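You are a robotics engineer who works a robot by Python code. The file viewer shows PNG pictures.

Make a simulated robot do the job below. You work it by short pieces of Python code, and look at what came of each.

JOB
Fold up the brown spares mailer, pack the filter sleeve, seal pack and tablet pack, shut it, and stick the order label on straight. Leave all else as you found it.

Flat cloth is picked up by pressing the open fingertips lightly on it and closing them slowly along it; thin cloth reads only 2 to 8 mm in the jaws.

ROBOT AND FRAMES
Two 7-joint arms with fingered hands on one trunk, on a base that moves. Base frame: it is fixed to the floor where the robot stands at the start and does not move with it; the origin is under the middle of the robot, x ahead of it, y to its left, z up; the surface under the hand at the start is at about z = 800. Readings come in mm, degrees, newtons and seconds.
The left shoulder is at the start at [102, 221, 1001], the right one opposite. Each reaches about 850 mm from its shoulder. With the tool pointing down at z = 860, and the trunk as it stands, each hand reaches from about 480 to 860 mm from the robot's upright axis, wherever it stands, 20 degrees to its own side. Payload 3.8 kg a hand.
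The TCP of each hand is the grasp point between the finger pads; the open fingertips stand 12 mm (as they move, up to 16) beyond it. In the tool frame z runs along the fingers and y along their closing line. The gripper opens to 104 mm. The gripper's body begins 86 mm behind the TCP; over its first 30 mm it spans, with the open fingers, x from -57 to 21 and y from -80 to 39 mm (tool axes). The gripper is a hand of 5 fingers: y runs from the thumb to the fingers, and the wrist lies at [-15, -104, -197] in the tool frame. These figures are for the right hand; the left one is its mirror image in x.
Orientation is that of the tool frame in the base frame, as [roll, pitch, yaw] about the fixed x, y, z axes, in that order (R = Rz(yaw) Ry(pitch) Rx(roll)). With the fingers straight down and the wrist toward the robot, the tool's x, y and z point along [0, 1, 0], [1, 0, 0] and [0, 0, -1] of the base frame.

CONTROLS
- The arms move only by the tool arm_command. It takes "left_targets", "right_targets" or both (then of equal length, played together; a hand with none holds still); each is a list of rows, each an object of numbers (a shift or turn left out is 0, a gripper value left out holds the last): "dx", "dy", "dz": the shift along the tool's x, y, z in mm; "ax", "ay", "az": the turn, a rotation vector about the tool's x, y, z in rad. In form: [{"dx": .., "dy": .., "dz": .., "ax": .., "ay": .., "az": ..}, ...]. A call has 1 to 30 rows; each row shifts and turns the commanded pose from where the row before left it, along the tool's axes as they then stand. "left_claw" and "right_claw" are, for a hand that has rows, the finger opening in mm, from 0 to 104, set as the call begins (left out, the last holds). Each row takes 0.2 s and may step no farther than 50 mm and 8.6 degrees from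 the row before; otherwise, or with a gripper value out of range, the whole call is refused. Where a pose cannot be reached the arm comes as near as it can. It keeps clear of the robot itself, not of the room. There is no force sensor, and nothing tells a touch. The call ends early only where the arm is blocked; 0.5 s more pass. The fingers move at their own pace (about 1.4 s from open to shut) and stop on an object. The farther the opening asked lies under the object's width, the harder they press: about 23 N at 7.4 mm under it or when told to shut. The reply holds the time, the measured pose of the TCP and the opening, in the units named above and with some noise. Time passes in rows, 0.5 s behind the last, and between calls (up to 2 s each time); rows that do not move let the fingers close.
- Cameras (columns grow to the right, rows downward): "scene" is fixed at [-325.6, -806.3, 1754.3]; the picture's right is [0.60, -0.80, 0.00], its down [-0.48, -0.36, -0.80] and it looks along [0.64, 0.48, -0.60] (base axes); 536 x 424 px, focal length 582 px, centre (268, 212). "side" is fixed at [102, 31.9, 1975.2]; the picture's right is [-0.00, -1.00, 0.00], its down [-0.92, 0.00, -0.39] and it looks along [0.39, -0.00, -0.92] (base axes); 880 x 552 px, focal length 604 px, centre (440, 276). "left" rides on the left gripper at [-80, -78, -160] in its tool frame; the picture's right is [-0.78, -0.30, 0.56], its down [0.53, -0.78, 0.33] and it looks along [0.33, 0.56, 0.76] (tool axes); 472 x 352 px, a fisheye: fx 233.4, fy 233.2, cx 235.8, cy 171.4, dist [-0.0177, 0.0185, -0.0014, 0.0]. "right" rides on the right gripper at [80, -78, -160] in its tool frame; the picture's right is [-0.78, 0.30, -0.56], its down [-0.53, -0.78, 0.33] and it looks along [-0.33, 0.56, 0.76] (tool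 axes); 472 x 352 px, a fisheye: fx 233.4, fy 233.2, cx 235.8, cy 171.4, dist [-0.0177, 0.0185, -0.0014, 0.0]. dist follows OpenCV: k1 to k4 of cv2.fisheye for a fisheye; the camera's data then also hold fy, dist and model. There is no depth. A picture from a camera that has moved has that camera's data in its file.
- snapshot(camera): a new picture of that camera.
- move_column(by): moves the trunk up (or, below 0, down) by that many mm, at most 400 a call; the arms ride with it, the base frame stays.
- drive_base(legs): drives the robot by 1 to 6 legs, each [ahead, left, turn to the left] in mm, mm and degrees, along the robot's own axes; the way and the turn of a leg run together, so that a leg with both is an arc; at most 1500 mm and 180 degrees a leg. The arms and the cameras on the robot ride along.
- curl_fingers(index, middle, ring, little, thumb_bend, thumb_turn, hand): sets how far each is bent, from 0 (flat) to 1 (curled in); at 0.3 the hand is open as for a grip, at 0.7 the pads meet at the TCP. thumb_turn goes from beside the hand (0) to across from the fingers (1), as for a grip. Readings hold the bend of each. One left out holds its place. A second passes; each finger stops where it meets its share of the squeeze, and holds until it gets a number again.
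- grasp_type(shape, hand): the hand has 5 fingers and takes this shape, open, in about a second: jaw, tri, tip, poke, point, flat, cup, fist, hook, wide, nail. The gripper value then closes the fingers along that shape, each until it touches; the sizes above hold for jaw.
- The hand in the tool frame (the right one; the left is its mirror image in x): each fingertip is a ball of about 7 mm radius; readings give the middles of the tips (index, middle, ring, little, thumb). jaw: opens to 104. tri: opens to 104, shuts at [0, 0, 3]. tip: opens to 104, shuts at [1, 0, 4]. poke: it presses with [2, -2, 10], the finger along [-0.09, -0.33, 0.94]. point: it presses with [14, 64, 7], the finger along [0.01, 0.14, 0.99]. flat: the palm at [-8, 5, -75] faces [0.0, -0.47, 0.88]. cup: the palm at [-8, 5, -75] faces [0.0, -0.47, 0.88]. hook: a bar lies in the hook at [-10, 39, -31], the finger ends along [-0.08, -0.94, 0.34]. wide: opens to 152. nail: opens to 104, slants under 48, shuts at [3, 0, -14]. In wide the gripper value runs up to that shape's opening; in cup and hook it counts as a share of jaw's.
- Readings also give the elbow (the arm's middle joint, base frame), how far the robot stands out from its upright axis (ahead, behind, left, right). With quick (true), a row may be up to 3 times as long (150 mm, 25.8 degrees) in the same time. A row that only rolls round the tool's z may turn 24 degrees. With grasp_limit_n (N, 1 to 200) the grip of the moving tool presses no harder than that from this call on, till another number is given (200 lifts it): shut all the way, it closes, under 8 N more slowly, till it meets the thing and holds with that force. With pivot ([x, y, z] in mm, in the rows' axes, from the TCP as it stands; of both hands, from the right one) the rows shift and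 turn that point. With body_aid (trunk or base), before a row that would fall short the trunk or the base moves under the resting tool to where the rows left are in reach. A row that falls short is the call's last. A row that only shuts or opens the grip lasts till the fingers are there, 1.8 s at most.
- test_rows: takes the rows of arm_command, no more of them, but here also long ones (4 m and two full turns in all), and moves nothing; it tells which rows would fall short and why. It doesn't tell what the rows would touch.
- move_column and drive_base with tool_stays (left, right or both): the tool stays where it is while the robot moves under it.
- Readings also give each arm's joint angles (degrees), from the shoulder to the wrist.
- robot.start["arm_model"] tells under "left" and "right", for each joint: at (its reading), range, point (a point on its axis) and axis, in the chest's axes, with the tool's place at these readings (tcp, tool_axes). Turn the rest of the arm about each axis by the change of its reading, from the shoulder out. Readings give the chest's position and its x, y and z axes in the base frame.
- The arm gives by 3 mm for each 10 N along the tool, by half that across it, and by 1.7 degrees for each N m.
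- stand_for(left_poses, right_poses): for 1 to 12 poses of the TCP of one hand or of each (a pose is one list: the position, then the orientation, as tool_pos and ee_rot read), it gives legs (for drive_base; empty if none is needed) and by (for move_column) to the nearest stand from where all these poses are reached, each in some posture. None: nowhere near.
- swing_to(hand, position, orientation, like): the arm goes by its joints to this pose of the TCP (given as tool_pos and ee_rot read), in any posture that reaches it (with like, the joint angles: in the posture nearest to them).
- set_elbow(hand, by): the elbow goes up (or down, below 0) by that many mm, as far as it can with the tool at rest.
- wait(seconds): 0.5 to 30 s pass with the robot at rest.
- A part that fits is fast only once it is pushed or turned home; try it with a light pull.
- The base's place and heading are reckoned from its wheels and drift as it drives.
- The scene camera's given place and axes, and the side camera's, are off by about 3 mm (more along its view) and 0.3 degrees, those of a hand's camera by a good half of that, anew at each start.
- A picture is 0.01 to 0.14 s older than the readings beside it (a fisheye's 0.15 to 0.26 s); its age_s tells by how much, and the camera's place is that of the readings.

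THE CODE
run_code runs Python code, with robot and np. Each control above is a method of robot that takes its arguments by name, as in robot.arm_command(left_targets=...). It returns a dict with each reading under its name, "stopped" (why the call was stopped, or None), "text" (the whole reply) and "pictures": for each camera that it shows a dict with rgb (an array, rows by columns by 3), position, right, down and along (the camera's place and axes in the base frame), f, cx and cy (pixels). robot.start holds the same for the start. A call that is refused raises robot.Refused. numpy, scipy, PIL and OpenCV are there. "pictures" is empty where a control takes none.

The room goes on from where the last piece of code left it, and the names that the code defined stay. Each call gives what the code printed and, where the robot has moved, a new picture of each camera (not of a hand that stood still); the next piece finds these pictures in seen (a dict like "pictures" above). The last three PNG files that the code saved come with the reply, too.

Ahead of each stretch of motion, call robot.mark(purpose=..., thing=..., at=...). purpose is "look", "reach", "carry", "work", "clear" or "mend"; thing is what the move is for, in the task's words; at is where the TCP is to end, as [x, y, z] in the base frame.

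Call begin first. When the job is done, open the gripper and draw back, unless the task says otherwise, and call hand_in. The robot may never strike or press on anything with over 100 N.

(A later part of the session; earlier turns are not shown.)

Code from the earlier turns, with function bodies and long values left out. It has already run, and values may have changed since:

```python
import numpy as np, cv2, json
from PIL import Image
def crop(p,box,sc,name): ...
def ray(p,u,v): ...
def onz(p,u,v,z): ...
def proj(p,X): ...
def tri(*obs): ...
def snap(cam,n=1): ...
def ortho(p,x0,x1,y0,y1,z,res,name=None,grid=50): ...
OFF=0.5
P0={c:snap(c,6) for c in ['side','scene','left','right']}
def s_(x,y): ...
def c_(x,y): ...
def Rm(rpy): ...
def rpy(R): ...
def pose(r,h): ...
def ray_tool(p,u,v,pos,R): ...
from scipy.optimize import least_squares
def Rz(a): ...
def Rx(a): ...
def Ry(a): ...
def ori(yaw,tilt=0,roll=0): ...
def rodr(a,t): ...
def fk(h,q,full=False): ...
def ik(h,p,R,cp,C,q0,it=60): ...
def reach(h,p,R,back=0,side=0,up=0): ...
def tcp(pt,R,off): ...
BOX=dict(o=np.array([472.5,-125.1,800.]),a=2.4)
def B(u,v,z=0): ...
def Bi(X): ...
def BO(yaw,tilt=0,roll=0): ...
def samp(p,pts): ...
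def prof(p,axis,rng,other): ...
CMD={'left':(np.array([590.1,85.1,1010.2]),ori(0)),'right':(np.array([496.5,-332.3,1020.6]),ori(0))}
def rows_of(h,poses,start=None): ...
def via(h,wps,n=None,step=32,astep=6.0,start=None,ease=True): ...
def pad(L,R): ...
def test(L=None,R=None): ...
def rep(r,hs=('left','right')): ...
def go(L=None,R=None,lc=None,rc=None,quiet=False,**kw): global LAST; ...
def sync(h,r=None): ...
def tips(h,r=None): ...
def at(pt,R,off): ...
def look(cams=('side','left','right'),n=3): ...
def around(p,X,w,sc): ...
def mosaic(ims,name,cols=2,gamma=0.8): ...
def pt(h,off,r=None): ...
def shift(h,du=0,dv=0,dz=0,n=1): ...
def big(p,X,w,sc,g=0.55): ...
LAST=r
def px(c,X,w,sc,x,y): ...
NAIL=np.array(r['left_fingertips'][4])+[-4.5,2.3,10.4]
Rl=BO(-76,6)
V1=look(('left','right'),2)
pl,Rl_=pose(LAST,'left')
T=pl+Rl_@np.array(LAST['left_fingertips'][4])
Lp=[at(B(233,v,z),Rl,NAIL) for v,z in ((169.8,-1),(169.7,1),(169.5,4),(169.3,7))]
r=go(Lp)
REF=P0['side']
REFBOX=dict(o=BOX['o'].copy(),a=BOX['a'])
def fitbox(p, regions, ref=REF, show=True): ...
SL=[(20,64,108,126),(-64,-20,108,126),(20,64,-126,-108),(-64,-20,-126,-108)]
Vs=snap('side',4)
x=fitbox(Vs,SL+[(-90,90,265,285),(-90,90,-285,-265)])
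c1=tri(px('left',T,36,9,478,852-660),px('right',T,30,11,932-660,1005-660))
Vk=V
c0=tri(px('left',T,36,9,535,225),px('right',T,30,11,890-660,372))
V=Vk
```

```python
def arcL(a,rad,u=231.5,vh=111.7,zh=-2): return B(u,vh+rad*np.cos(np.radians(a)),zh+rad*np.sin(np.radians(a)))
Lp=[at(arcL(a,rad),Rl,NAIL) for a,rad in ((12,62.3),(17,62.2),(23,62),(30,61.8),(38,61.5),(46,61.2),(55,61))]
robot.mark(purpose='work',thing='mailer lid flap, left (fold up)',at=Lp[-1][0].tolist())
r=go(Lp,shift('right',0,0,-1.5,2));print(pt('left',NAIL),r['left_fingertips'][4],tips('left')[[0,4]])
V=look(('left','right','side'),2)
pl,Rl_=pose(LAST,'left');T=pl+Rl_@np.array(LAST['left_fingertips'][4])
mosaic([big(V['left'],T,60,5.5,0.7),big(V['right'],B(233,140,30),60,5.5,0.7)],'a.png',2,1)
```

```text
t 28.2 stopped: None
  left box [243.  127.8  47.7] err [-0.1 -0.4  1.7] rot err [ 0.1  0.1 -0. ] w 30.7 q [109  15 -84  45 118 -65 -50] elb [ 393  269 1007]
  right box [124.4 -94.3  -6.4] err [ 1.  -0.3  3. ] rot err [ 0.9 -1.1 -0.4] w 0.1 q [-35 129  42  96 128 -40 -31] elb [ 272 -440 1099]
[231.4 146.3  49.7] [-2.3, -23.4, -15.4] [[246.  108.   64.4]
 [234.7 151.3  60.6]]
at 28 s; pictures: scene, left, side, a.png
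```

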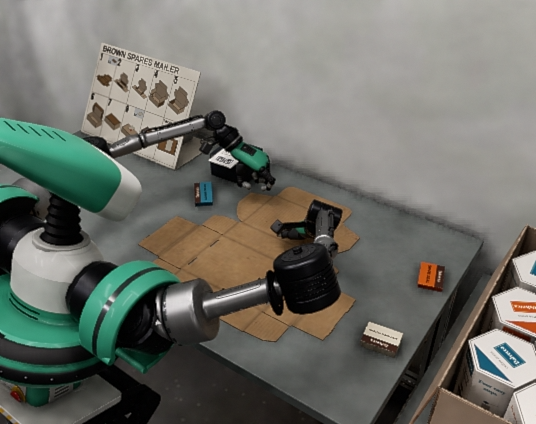

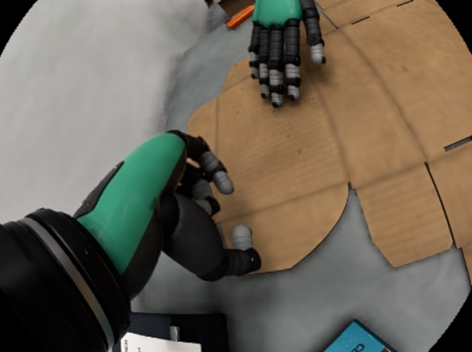

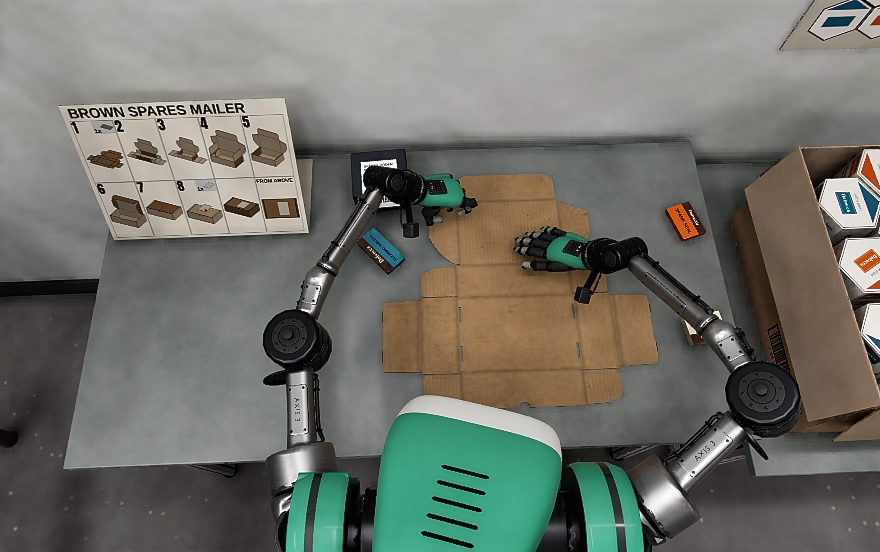

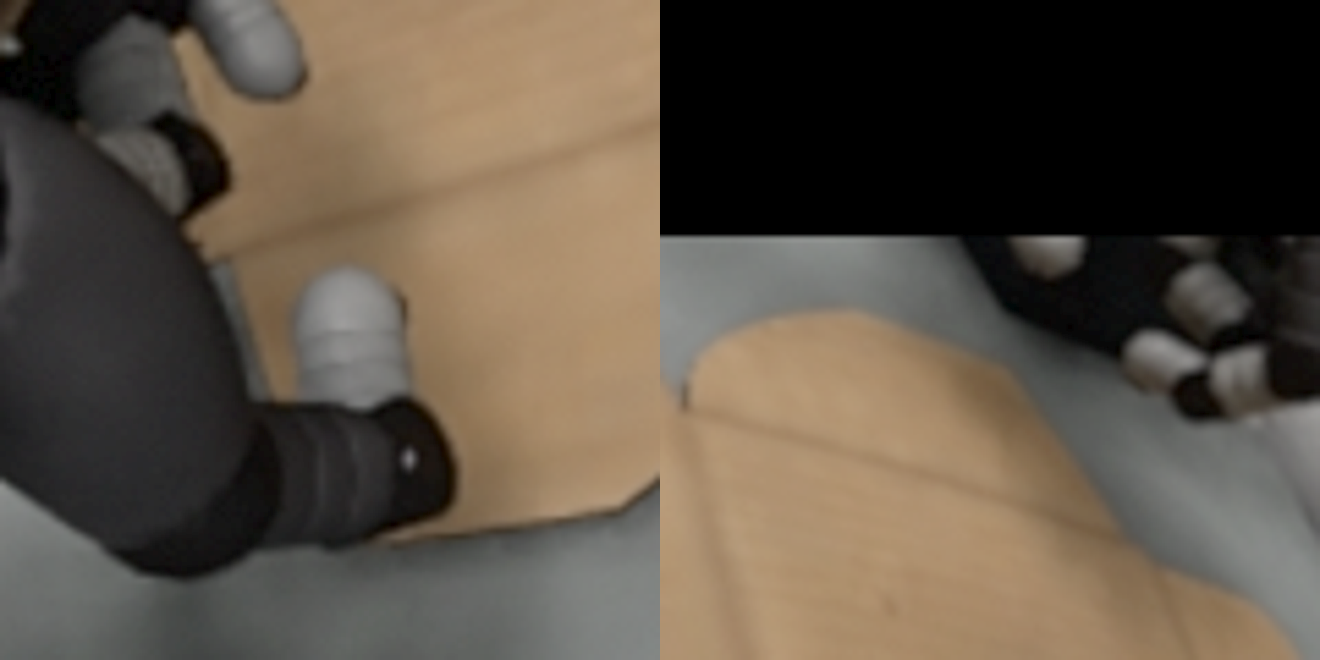

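```python
def T_(R=np.eye(3),t=(0,0,0)):
    M=np.eye(4);M[:3,:3]=R;M[:3,3]=t;return M
def hinge(pt_,axis,a):
    R=rodr(np.array(axis,float),np.radians(a));p=np.array(pt_,float);return T_(R,p-R@p)
def model(A):
    g=lambda k:A.get(k,0);O={}
    def add(n,M,P): O[n]=(M@np.c_[np.array(P,float),np.zeros(len(P)),np.ones(len(P))].T).T[:,:3]
    add('base',np.eye(4),[(-79,-123),(79,-123),(79,123),(-79,123)])
    F=hinge((-79,0,0),(0,1,0),g('f'));K=hinge((79,0,0),(0,-1,0),g('b'))
    add('f',F,[(-79,-120.3),(-152.3,-120.3),(-152.3,120.3),(-79,120.3)]);add('b',K,[(79,-120.3),(152.5,-120.3),(152.5,120.3),(79,120.3)])
    Ld=K@hinge((152.5,0,0),(0,-1,0),g('l'));add('l',Ld,[(152.5,-111.7),(305.5,-111.7),(305.5,111.7),(152.5,111.7)])
    add('t',Ld@hinge((305.5,0,0),(0,-1,0),g('t')),[(305.5,-108),(355,-108),(368,-103),(374,-89),(374,89),(368,103),(355,108),(305.5,108)])
    for s,n in ((1,'L'),(-1,'R')):
        add('d'+n,Ld@hinge((0,s*111.7,0),(s,0,0),g('d'+n)),[(155,s*111.7),(158,s*125),(168,s*140),(190,s*158),(220,s*176),(276,s*176),(300,s*111.7)])
        add('ef'+n,F@hinge((0,s*120.3,0),(s,0,0),g('ef'+n)),[(-82,s*120.3),(-82,s*195),(-134,s*195),(-148,s*172),(-150,s*120.3)])
        add('eb'+n,K@hinge((0,s*120.3,0),(s,0,0),g('eb'+n)),[(82,s*120.3),(82,s*195),(134,s*195),(148,s*172),(150,s*120.3)])
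        W=hinge((0,s*123,0),(s,0,0),g('s'+n));add('s'+n,W,[(-80,s*123),(-80,s*196.5),(80,s*196.5),(80,s*123)])
        I=W@hinge((0,s*196.5,0),(s,0,0),g('i'+n)/2)@hinge((0,s*203.5,0),(s,0,0),g('i'+n)/2)
        add('i'+n,I,[(-76,s*203.5),(-74,s*274.5),(74,s*274.5),(76,s*203.5)])
        for k,uu in enumerate((-42,42)): add('slot%s%d'%(n,k),np.eye(4),[(uu-16,s*115),(uu+16,s*115),(uu+16,s*119.3),(uu-16,s*119.3)])
    return O
def overlay(p,A,box=None,sc=3,keys=None,g=0.8):
    box=box or (0,0,p['rgb'].shape[1],p['rgb'].shape[0])
    im=np.array(Image.fromarray(p['rgb']).crop(box).resize((int((box[2]-box[0])*sc),int((box[3]-box[1])*sc)),Image.BICUBIC))
    im=(255*(im/255.)**g).astype(np.uint8)
    for k,P in model(A).items():
        if keys and not any(k.startswith(x) for x in keys): continue
        Q=np.vstack([np.linspace(P[i],P[(i+1)%len(P)],12) for i in range(len(P))]);X=BOX['o']+(Rz(BOX['a'])@Q.T).T
        ok=((X-p['position'])@p['along'])>20;uv=(proj(p,X)-box[:2])*sc
        for i in range(len(uv)-1):
            if ok[i] and ok[i+1]: cv2.line(im,tuple(int(x) for x in np.round(uv[i]*4)),tuple(int(x) for x in np.round(uv[i+1]*4)),(0,255,255),1,cv2.LINE_AA,2)
    return Image.fromarray(im)
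x=fitbox(V['side'],SL+[(-90,90,265,285),(-90,90,-285,-265)]);BOX['o'][:2]=x[:2];BOX['a']=x[2]
c1=tri(px('left',T,60,5.5,622,510),px('right',B(233,140,30),60,5.5,865-660,312));print(Bi(c1[0]),c1[1])
A=dict(dL=9)
mosaic([overlay(V['left'],A,(150,30,472,330),2.2),overlay(V['right'],A,(100,0,400,300),2.2)],'a.png',2,1)
```

```text
box fit [473.75, -128.22, 2.13] rms 0.22
[221.1 172.5   3.4] [1.5, 1.5]
at 28 s; pictures: a.png
```

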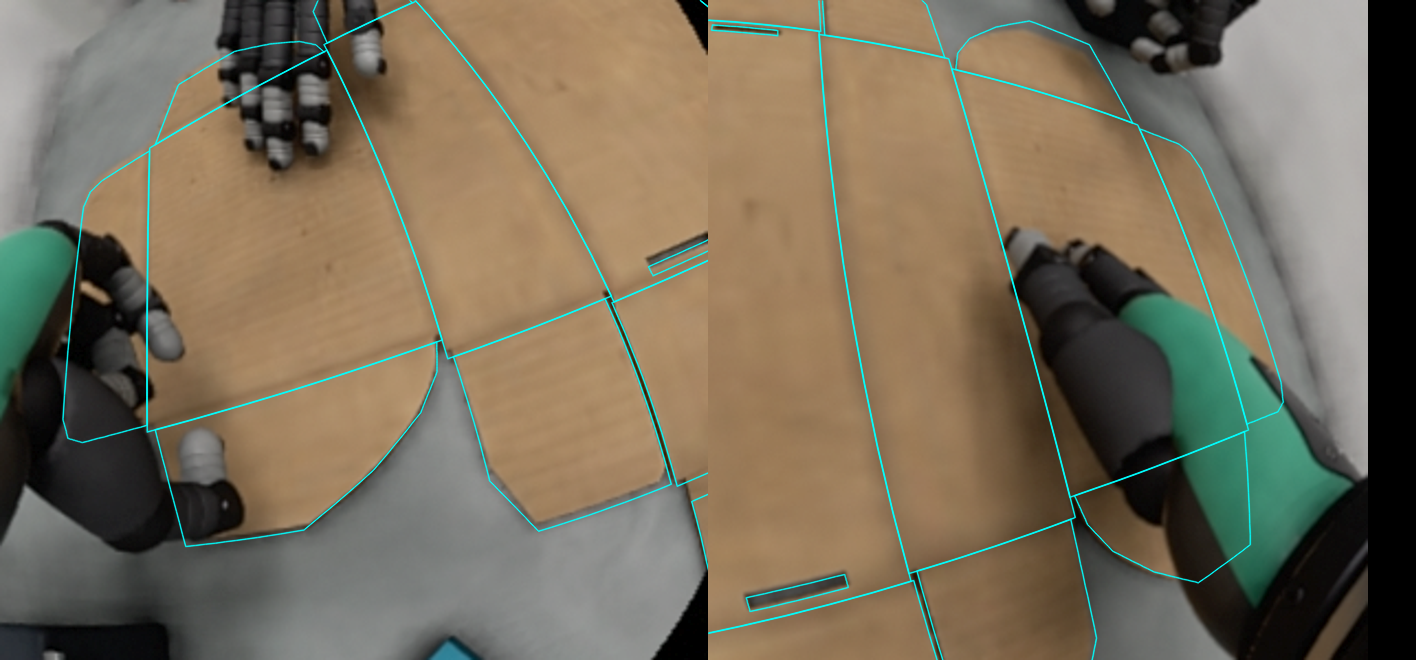

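```python
BALL=np.array([-2.2,-22.8,-14.5])
def ballarc(a,pre=3.2,u=240): return B(u,111.7+(64.3-pre)*np.cos(np.radians(a))+6.8,2.0+(64.3-pre)*np.sin(np.radians(a)))
Lp=via('left',[at(B(240,183,35),Rl,BALL),at(B(240,189,12),Rl,BALL),at(B(240,187,8.3),Rl,BALL)],n=6)+[at(B(240,183,8.2),Rl,BALL),at(B(240,179.5,8.4),Rl,BALL)]
robot.mark(purpose='mend',thing='mailer lid flap, left (it slipped off the nail)',at=Lp[-1][0].tolist())
r=go(Lp);print(tips('left')[4]);V1=look(('left','right'),2);T1=B(*tips('left')[4])
Lp=[at(ballarc(a),Rl,BALL) for a in (9,13,18,24,31,38,45)]
robot.mark(purpose='work',thing='mailer lid flap, left (fold up)',at=Lp[-1][0].tolist())
r=go(Lp);print(tips('left')[4],r['left_fingertips'][4]);V=look(('left','right','side'),2);T=B(*tips('left')[4])
mosaic([big(V1['left'],T1,36,9),big(V1['right'],T1,30,11),big(V['left'],T,60,5.5,0.7),big(V['right'],B(233,140,30),60,5.5,0.7)],'a.png',2,1)
```

```text
t 30.3 stopped: None
  left box [248.8 158.2  -3.9] err [ 0.7  1.6 -0.3] rot err [-0.  -0.   0.1] w 30.8 q [106  18 -86  45 119 -62 -56] elb [388 283 983]
[240.4 181.7   9. ]
t 32.2 stopped: None
  left box [247.2 139.6  32.1] err [-0.9  0.8 -1.1] rot err [-0. -0. -0.] w 30.6 q [109  15 -84  43 118 -65 -52] elb [ 391  267 1001]
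[238.9 163.2  45. ] [-2.3, -23.4, -15.4]
at 32 s; pictures: scene, left, side, a.png
```

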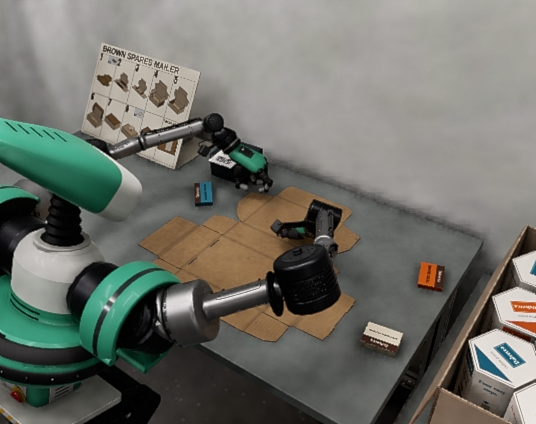

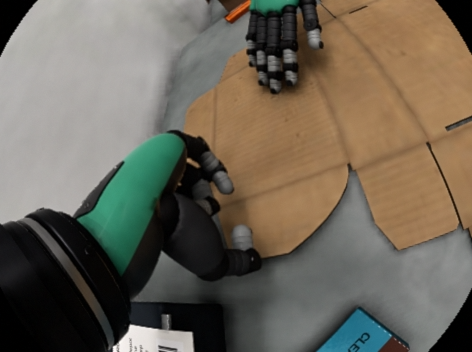

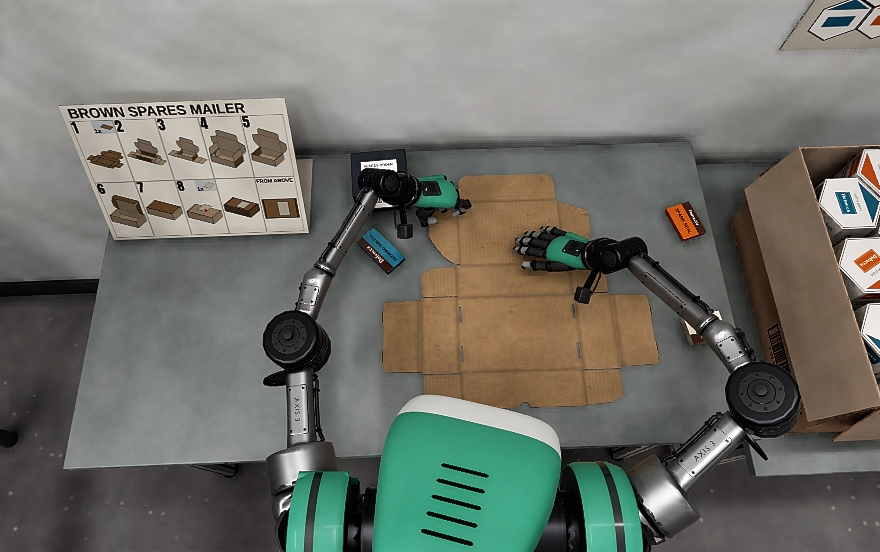

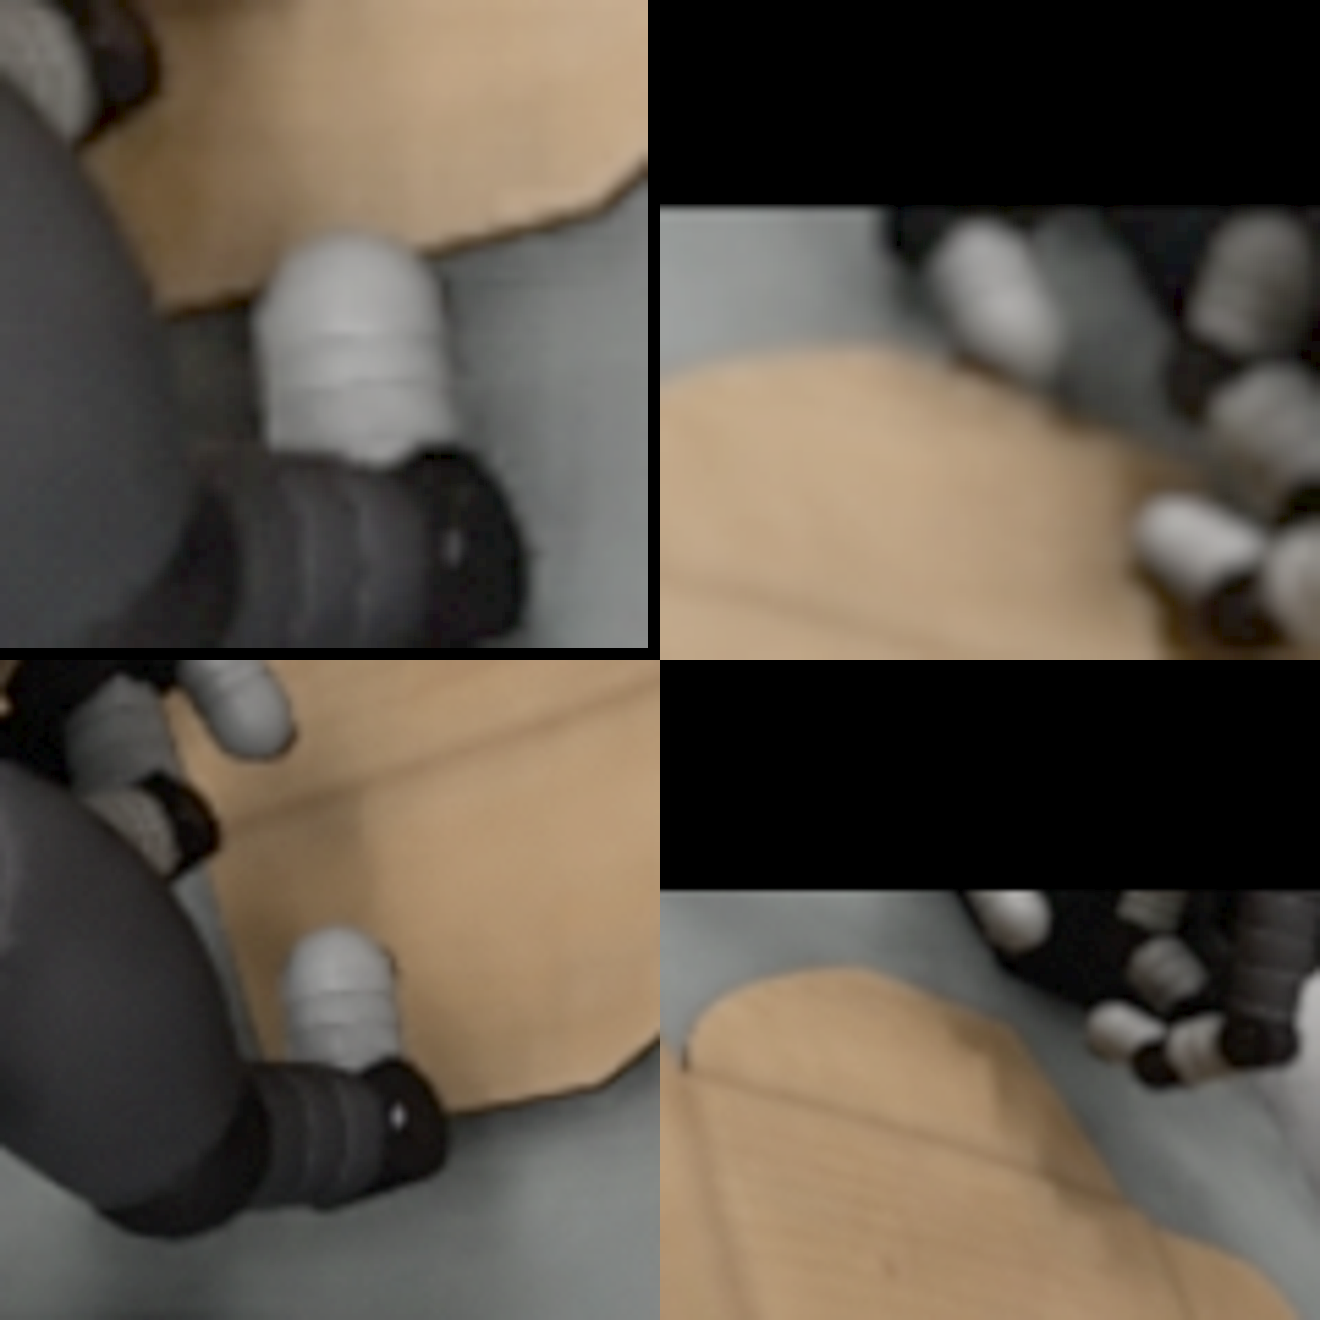

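```python
V=look(('left','right','side','scene'),6)
x=fitbox(V['side'],SL+[(-90,90,265,285),(-90,90,-285,-265)]);BOX['o'][:2]=x[:2];BOX['a']=x[2]
def edge(p,axis,rng,other):
    ts=np.arange(rng[0],rng[1],0.1);acc=0;os_=np.arange(other[0],other[1],1.)
    for o in os_:
        pts=np.array([BOX['o']])+(Rz(BOX['a'])@(np.c_[ts,np.full_like(ts,o),0*ts] if axis=='u' else np.c_[np.full_like(ts,o),ts,0*ts]).T).T
        acc=acc+samp(p,pts)
    acc/=len(os_);rb=acc[:,0]-acc[:,2];m=(np.median(rb[:15])+np.median(rb[-15:]))/2
    return ts[np.where(np.diff((rb>m).astype(int))!=0)[0]].round(1)
for c in V:
    print(c,Bi(V[c]['position']),'flap',edge(V[c],'v',(160,205),(224,236)),'crease',prof(V[c],'v',(100,125),(224,236))[1],'ear',edge(V[c],'v',(180,215),(100,120)),prof(V[c],'v',(112,128),(100,120))[1])
```

```text
box fit [473.3, -128.69, 2.03] rms 0.22
left [145.9 211.7 182.7] flap [174.1] crease [110.8] ear [194.5] [120.]
right [ 20.  -93.5 158.2] flap [177.9] crease [109.8] ear [] [119.]
side [-365.4  173.6 1175.2] flap [174.8] crease [111.2] ear [194.4] [120.8]
scene [-822.4 -648.9  954.3] flap [172.9] crease [107.5] ear [190.8] [116.8]
at 32 s; pictures: none, as the robot has not moved
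```

```python
Rl=BO(-48,6)
def nook(a,u=243,vh=111.7,rad=59.8,s=1):
    a=np.radians(a);return B(u,s*(vh+rad*np.cos(a)+np.sin(a)+5.4),0.5+rad*np.sin(a)-np.cos(a)+8.4)
Lp=via('left',[at(B(241,182,32),BO(-62,6),BALL),at(B(243,188,12),Rl,BALL),at(B(243,186,7.8),Rl,BALL)],n=7)+[at(B(243,v,7.6),Rl,BALL) for v in (182,179,177,176.5)]
robot.mark(purpose='mend',thing='mailer lid flap, left (nail corner under its edge)',at=Lp[-1][0].tolist())
r=go(Lp);print(tips('left')[4],r['left_fingertips'][4]);V1=r['pictures'];T1=B(*tips('left')[4])
Lp=[at(nook(a),Rl,BALL) for a in (3,7,12,18,24,30)]
robot.mark(purpose='work',thing='mailer lid flap, left (fold up)',at=Lp[-1][0].tolist())
r=go(Lp);print(tips('left')[4],r['left_fingertips'][4]);V=r['pictures'];V2=look(('left','right'),1);T=B(*tips('left')[4])
mosaic([big(V1['left'],T1,36,9),big(V['left'],T,36,9),big(V2['left'],T,36,9),big(V2['right'],B(233,150,20),40,8,0.7)],'a.png',2,1)
```

```text
t 34.7 stopped: None
  left box [260.8 162.7  -3.3] err [-0.1  2.7  1.1] rot err [-0.3  0.1 -0. ] w 30.7 q [112  26 -99  64 104 -42 -12] elb [ 376  322 1013]
[242.5 180.5   8.8] [-1.8, -24.1, -14.7]
t 36.5 stopped: None
  left box [260.3 153.2  25.3] err [-0.5  0.3 -0.6] rot err [-0.1  0.1 -0.2] w 30.4 q [114  24 -97  63 104 -45 -11] elb [ 379  314 1022]
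[243.3 169.8  37.5] [-1.6, -22.3, -14.6]
Traceback (most recent call last):
  File "code25", line 11, in <module>
    mosaic([big(V1['left'],T1,36,9),big(V['left'],T,36,9),big(V2['left'],T,36,9),big(V2['right'],B(233,150,20),40,8,0.7)],'a.png',2,1)
                ~~^^^^^^^^
KeyError: 'left'
at 37 s; pictures: scene, left, side
```

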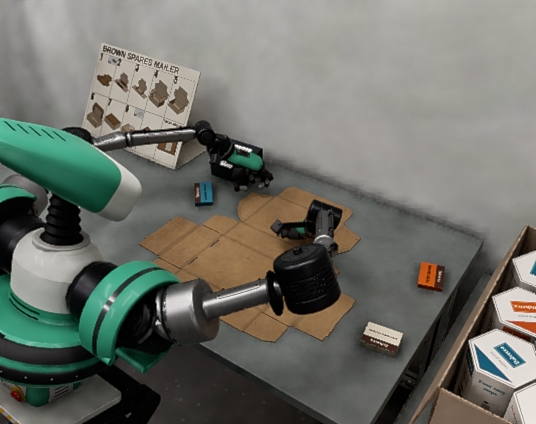

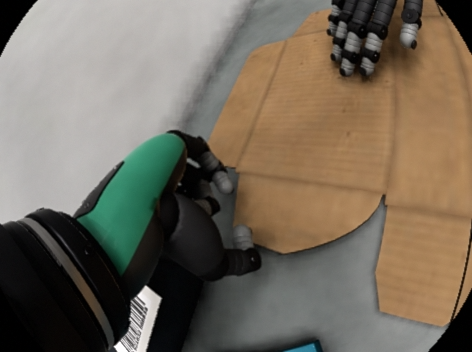

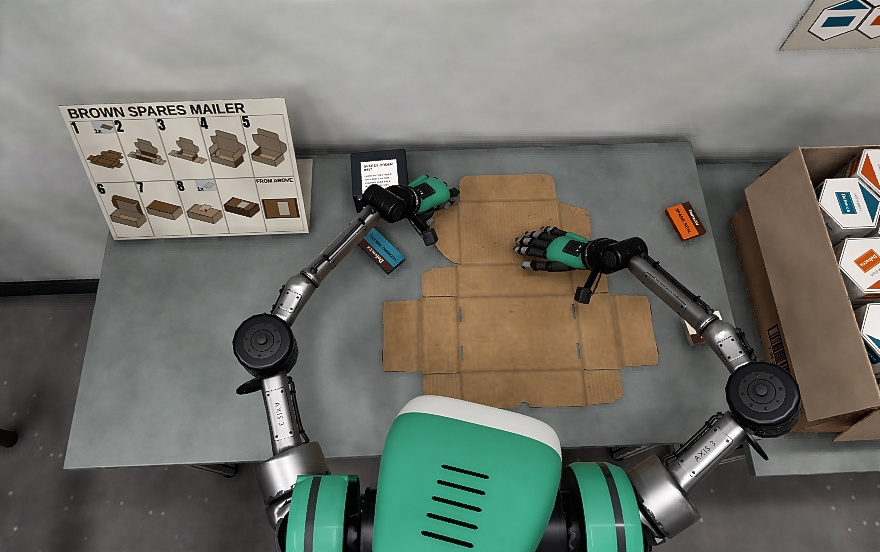

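```python
V=look(('left','right','side'),3)
x=fitbox(V['side'],SL+[(-90,90,265,285),(-90,90,-285,-265)]);BOX['o'][:2]=x[:2];BOX['a']=x[2]
T=B(*tips('left')[4]);print(tips('left')[4],Bi(CMD['left'][0]+CMD['left'][1]@BALL))
A=dict(dL=30)
mosaic([big(V['left'],T,36,9),big(V['right'],B(233,150,20),40,8,0.7),overlay(V['left'],A,(150,30,472,330),2.),overlay(V['right'],A,(100,0,400,300),2.)],'a.png',2,1)
```

```text
box fit [473.57, -128.84, 1.69] rms 0.22
[242.1 171.4  37.5] [241.7 171.   37.9]
at 37 s; pictures: a.png
```

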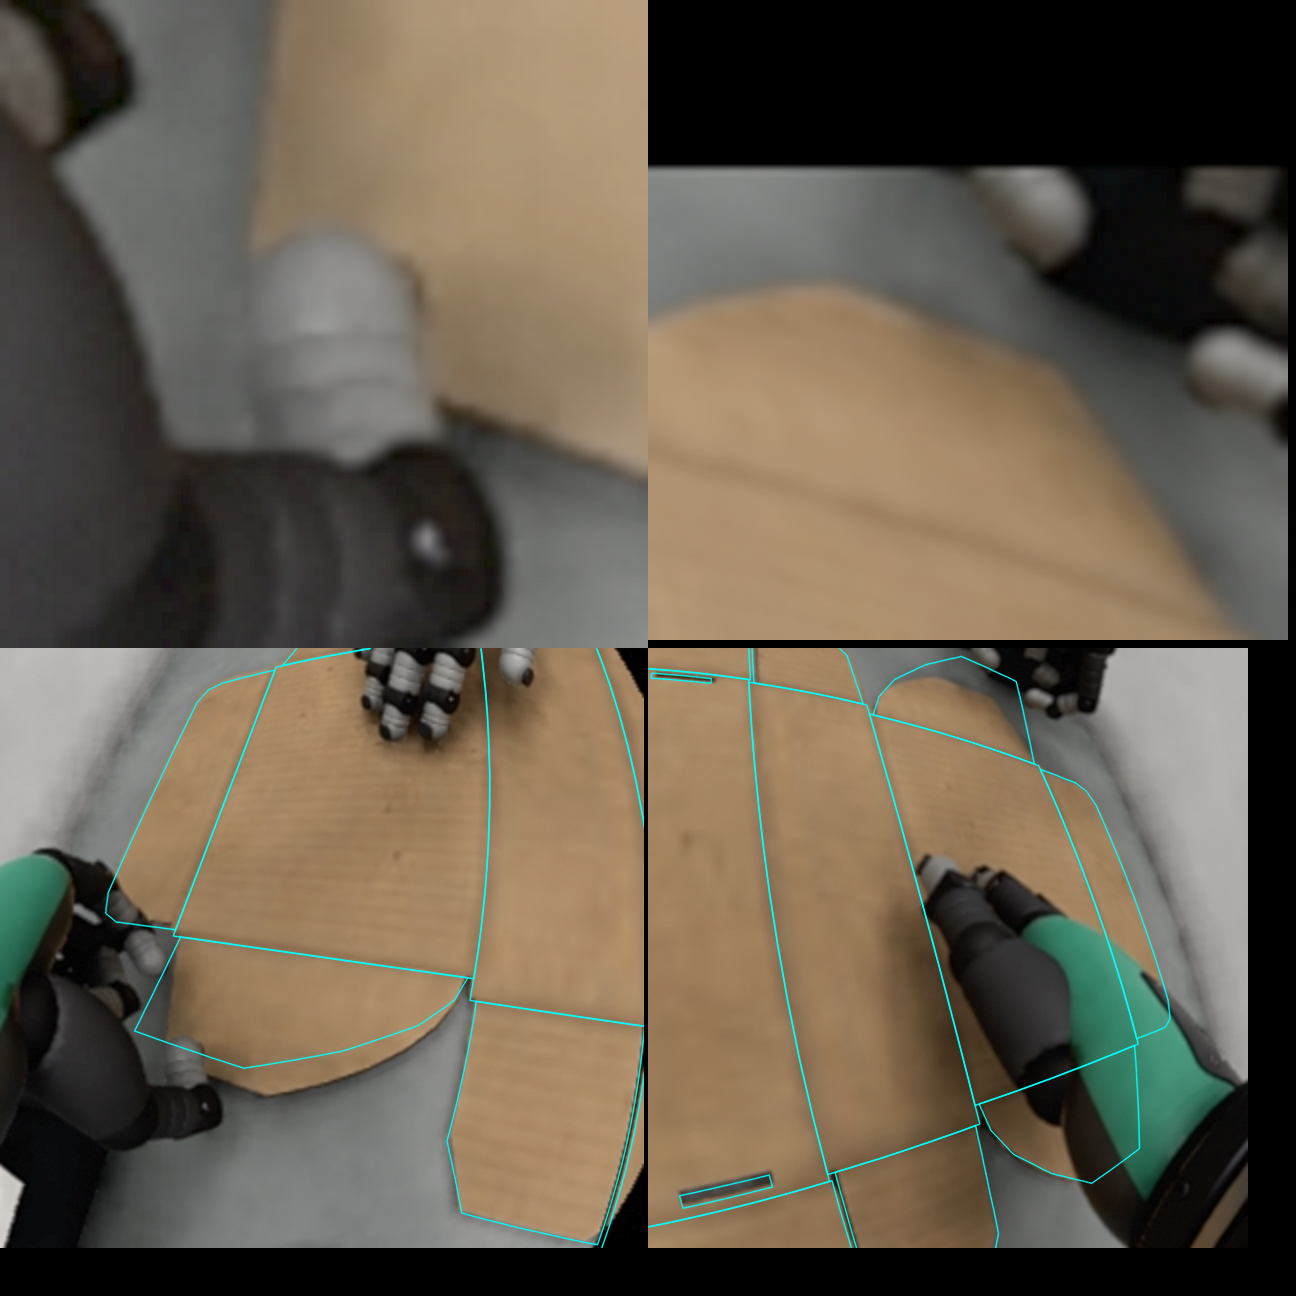

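```python
def flap_h():
    p=snap('right',1);e=edge(p,'v',(160,235),(224,236));c=prof(p,'v',(100,125),(224,236))[1];return p,e,c
print(flap_h()[1:])
Lp=via('left',[at(B(243,184,30),Rl,BALL),at(B(243,188,12),Rl,BALL),at(B(243,186,7.8),Rl,BALL)],n=5)+[at(B(243,v,7.6),Rl,BALL) for v in (182,179.5,178)]
robot.mark(purpose='mend',thing='mailer lid flap, left (nail corner under its edge)',at=at(nook(20),Rl,BALL)[0].tolist())
tiles=[]
def obs(r):
    T=B(*tips('left')[4]);pl_=snap('left',1);p,e,c=flap_h()
    cp=CMD['left'][0];print('ball',tips('left')[4],'cmd',Bi(cp+CMD['left'][1]@BALL),'arm err',Rz(-BOX['a'])@(pose(r,'left')[0]-cp),'thumb',r['left_fingertips'][4],r['left_width'],'edge',e,c,'R err',pose(r,'right')[0]-CMD['right'][0])
    tiles.append(big(pl_,pose(r,'left')[0]+pose(r,'left')[1]@BALL,24,7));tiles.append(big(p,B(243,170,8),24,7))
obs(go(Lp,quiet=True))
for a in (4,8,12,16,20):
    obs(go([at(nook(a-2,rad=60.5),Rl,BALL),at(nook(a,rad=60.5),Rl,BALL)],quiet=True))
mosaic(tiles,'a.png',4,1)
```

```text
(array([179.8]), array([112.]))
ball [244.5 183.2   7.9] cmd [243.  178.    7.6] arm err [ 1.2  3.1 -0.5] thumb [-0.7, -24.0, -15.4] 29.6 edge [173.5] [109.2] R err [0.3 1.5 2.8]
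ball [244.9 181.5  12.2] cmd [243.  177.5  12.1] arm err [ 1.6  2.  -0.7] thumb [-0.7, -24.0, -15.4] 29.6 edge [181.7] [110.2] R err [0.6 1.5 3.1]
ball [243.8 180.3  14.9] cmd [243.  177.2  16.3] arm err [ 0.9  3.  -1.3] thumb [-2.4, -23.0, -14.4] 29.8 edge [185.1] [110.2] R err [0.3 1.  2.9]
ball [242.8 181.   18.7] cmd [243.  176.5  20.5] arm err [-0.   4.4 -1.7] thumb [-2.4, -23.0, -14.4] 29.5 edge [188.] [111.] R err [ 1.1 -0.   4.2]
ball [244.  177.5  23.6] cmd [243.  175.5  24.6] arm err [ 1.9  3.1 -1. ] thumb [-3.8, -22.6, -14.4] 29.0 edge [190.2] [110.8] R err [1.2 0.1 4.2]
ball [243.3 173.7  28.2] cmd [243.  174.3  28.7] arm err [ 0.2  0.  -0.8] thumb [-2.7, -22.2, -14.8] 29.0 edge [176.] [109.8] R err [ 1.3 -0.   4.3]
at 43 s; pictures: scene, left, side, a.png
```

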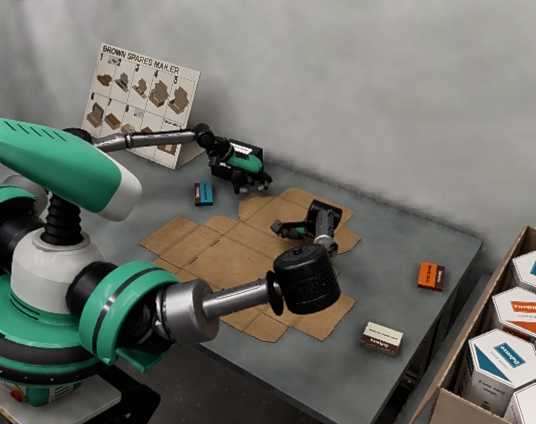

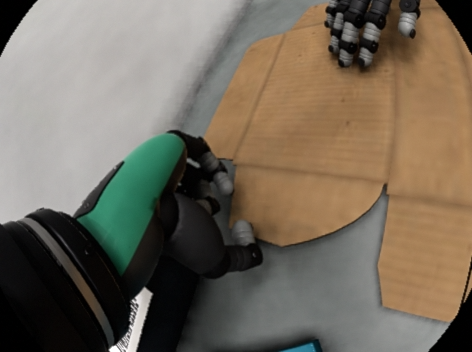

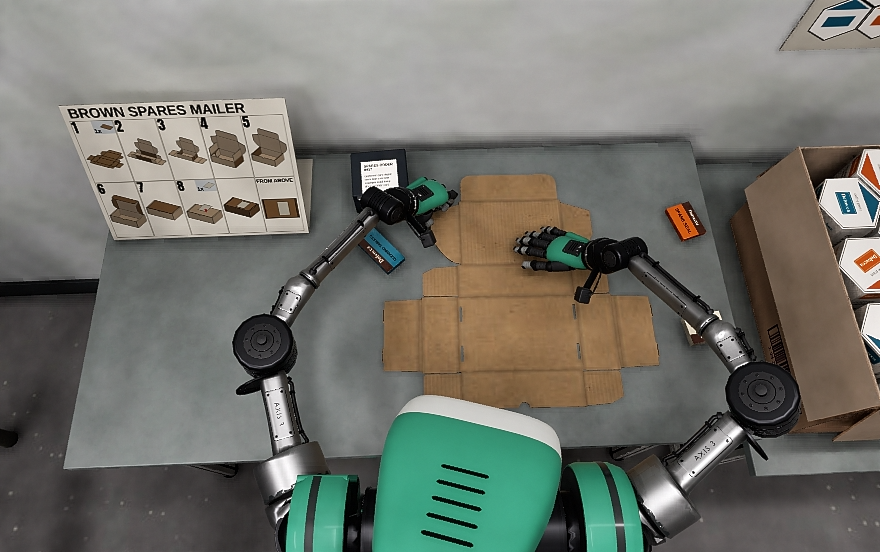

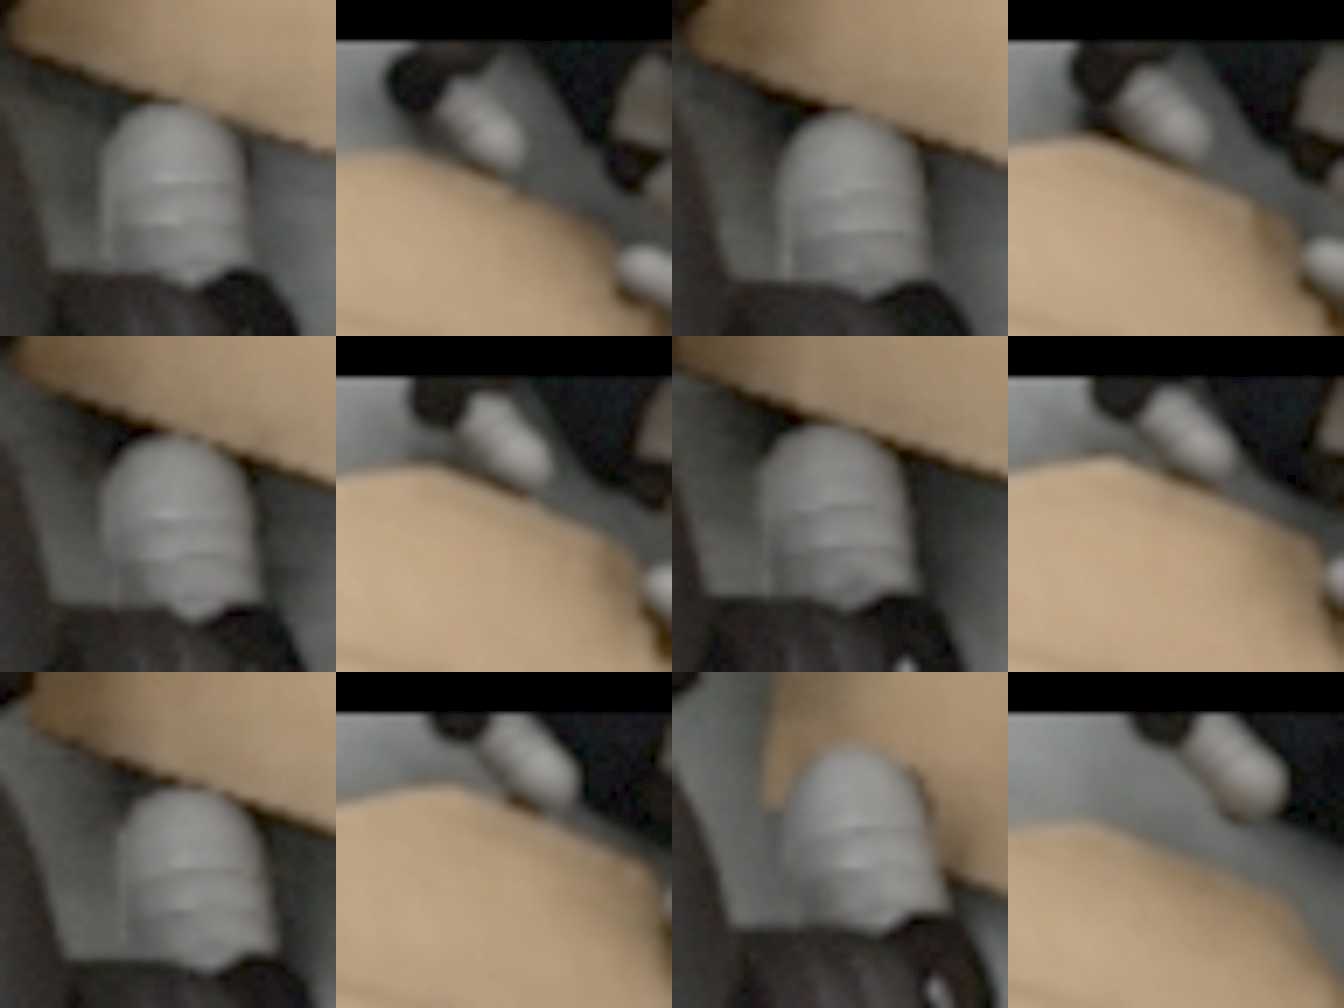

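```python
def refit(regs=None,n=3):
    x=fitbox(snap('side',n),regs or SL+[(-90,90,265,285),(-90,90,-285,-265)]);BOX['o'][:2]=x[:2];BOX['a']=x[2]
refit()
Rl=BO(-58,-4,15)
robot.mark(purpose='mend',thing='mailer lid flap, left (nail corner under its edge)',at=at(B(243,177,9),Rl,BALL)[0].tolist())
r=robot.curl_fingers(index=0.92,hand='left');LAST=r;print(r['left_fingertips'],r['left_bend'])
BALL=np.array(r['left_fingertips'][4])
Lp=via('left',[at(B(243,183,26),BO(-53,1,8),BALL),at(B(243,187,13),Rl,BALL),at(B(243,186,9.5),Rl,BALL)],n=6)
test(Lp)
r=go(Lp);print(tips('left'))
tiles=[]
obs(go([at(B(243,184,8.7),Rl,BALL)],quiet=True))
obs(go([at(B(243,v,8.7),Rl,BALL) for v in (181,179)],quiet=True))
obs(go([at(B(243,v,8.7),Rl,BALL) for v in (177.5,176.4)],quiet=True))
mosaic(tiles,'a.png',4,1)
```

```text
box fit [473.26, -129.83, 1.49] rms 0.22
[[-5.9, -4.7, -33.8], [8.9, -3.8, -46.6], [25.2, -7.3, -55.2], [36.2, -8.2, -60.8], [-2.0, -22.5, -14.6]] [0.86, 0.93, 0.95, 0.96, 0.5, 1.0]
every row is in reach
left fingertips at the last pose, as now bent (base frame): [[715.0, 43.0, 825.0], [725.0, 47.0, 842.0], [735.0, 56.0, 854.0], [742.0, 61.0, 863.0], [711.0, 63.0, 810.0]]
t 45.6 stopped: None
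  left box [259.7 172.   -6.1] err [ 0.4  1.3 -0.5] rot err [ 0.  -0.3 -0.1] w 14.2 q [ 116   21 -103   64   95  -48  -18] elb [ 382  298 1026]
[[239.4 173.9  35. ]
 [256.3 170.6  41.3]
 [266.3 180.   54.1]
 [273.9 185.1  62.5]
 [243.4 187.3   8.9]]
ball [242.5 185.9   8. ] cmd [243.  184.    8.7] arm err [-0.4  1.9 -0.6] thumb [-2.0, -22.5, -14.6] 14.2 edge [179.4] [113.] R err [1.6 0.3 4.8]
ball [243.9 180.7   9.1] cmd [243.  179.    8.7] arm err [1.  1.7 0.5] thumb [-2.0, -22.5, -14.6] 14.3 edge [179.2] [112.8] R err [1.7 0.6 4.9]
ball [243.1 181.4   9.5] cmd [243.  176.4   8.7] arm err [0.3 3.3 0.3] thumb [-1.1, -24.0, -14.8] 14.9 edge [176.9] [112.5] R err [1.5 0.5 5.1]
at 48 s; pictures: scene, left, side, a.png
```

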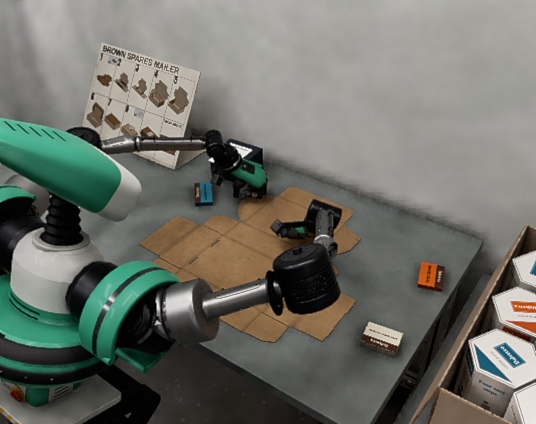

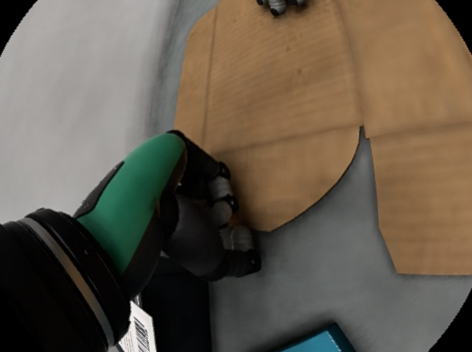

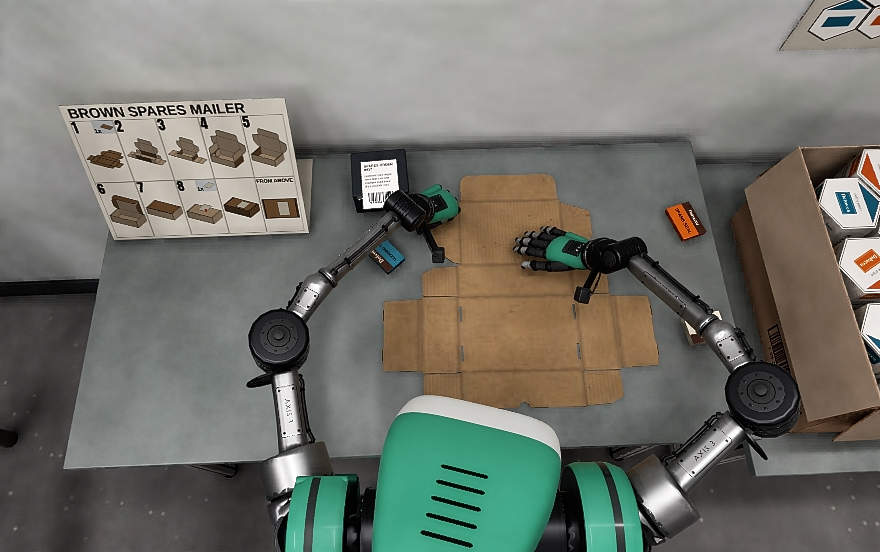

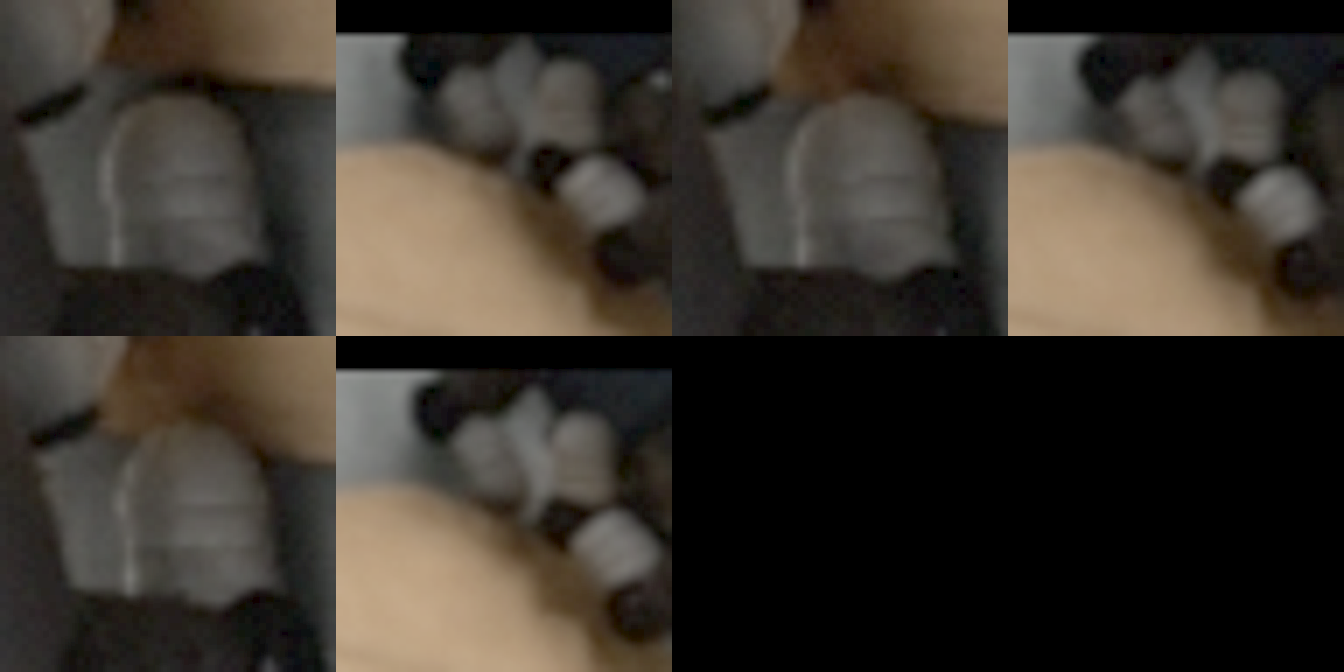

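```python
tiles=[]
obs(go([at(B(243,181,8.7),Rl,BALL),at(B(243,184,7.5),Rl,BALL),at(B(243,184,6.5),Rl,BALL)],quiet=True))
obs(go([at(B(243,184,4.5),Rl,BALL)],quiet=True))
mosaic(tiles,'a.png',4,1)
```

```text
ball [240.8 186.8   9.1] cmd [243.  184.    6.5] arm err [-0.8  1.7  0.5] thumb [-2.0, -24.3, -16.7] 13.3 edge [178.] [111.] R err [1.4 0.5 4.9]
ball [241.3 185.1   7.8] cmd [243.  184.    4.5] arm err [-1.3  1.8  2.1] thumb [-2.3, -22.2, -16.0] 13.2 edge [179.5] [112.5] R err [1.3 0.5 4.8]
at 50 s; pictures: scene, left, side, a.png
```

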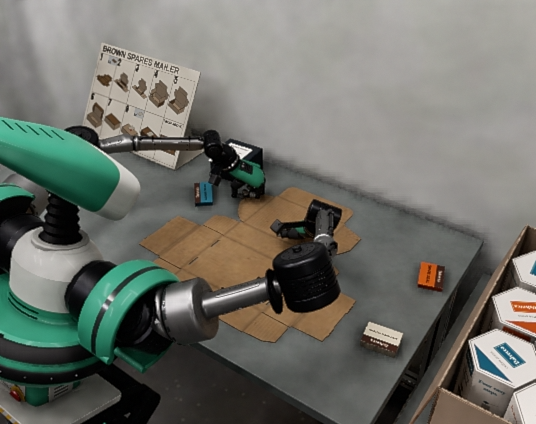

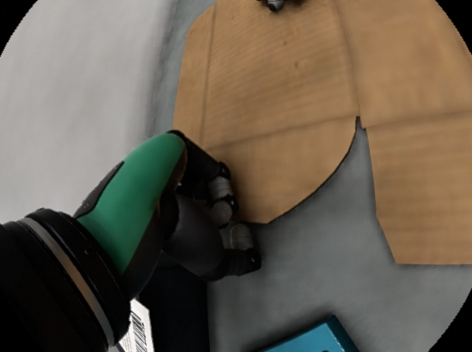

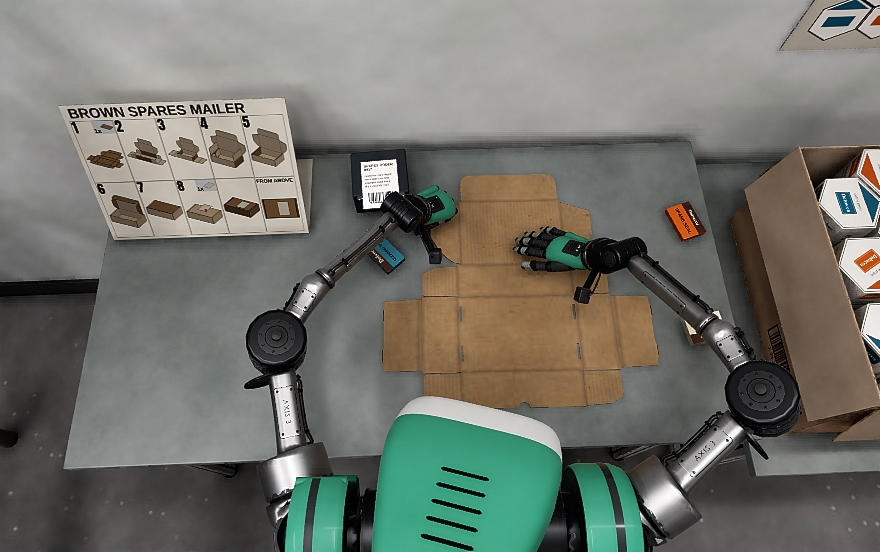

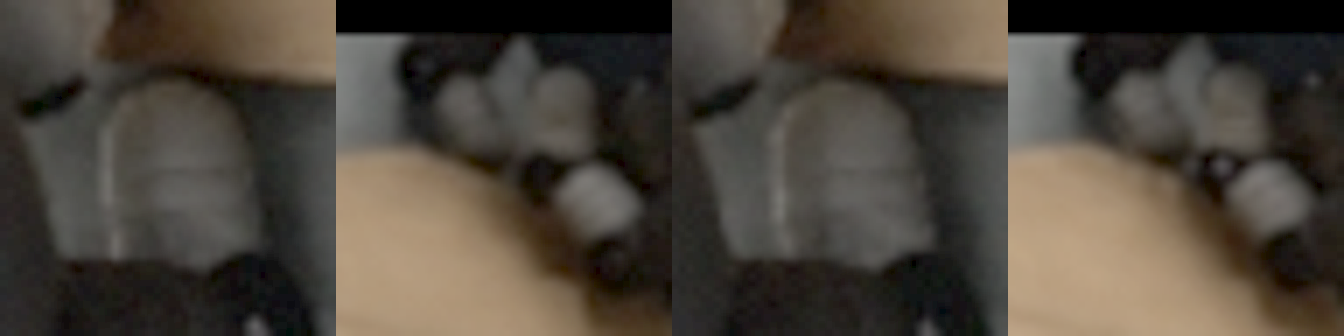

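```python
tiles=[]
robot.mark(purpose='work',thing='mailer lid flap, left (fold up)',at=at(B(243,165,36),Rl,BALL)[0].tolist())
obs(go([at(B(243,v,5.5),Rl,BALL) for v in (181,178,176,174.5)],quiet=True))
def nook(a,u=243,vh=111.7,rad=59.8,s=1,lead=4.7,dep=11,zh=-1.2):
    a=np.radians(a);return B(u,s*(vh+rad*np.cos(a)+np.sin(a)+lead),zh+rad*np.sin(a)-np.cos(a)+dep)
for aa in ((0,4,8),(12,16),(20,24)):
    obs(go([at(nook(a,rad=58.5),Rl,BALL) for a in aa],quiet=True))
mosaic(tiles,'a.png',4,1)
```

```text
ball [242.8 179.3   7.9] cmd [243.  174.5   5.5] arm err [-0.4  3.4  1. ] thumb [-0.7, -23.7, -15.7] 14.2 edge [175.7] [112.5] R err [1.1 0.7 5.1]
ball [242.1 178.7  15.7] cmd [243.  174.5  17. ] arm err [-0.5  2.6 -1.9] thumb [-1.3, -24.1, -15.1] 15.1 edge [184.4] [111.5] R err [1.7 0.3 5.1]
ball [243.6 177.2  23.2] cmd [243.  172.9  25. ] arm err [ 0.8  2.9 -1.7] thumb [-1.4, -23.7, -14.4] 15.0 edge [190.6] [113.2] R err [1.6 0.2 5.3]
ball [244.9 173.8  31.4] cmd [243.  170.2  32.7] arm err [ 2.1  2.2 -1.2] thumb [-1.4, -23.7, -14.4] 15.1 edge [197.3] [114.5] R err [1.4 0.1 5.3]
at 53 s; pictures: scene, left, side, a.png
```

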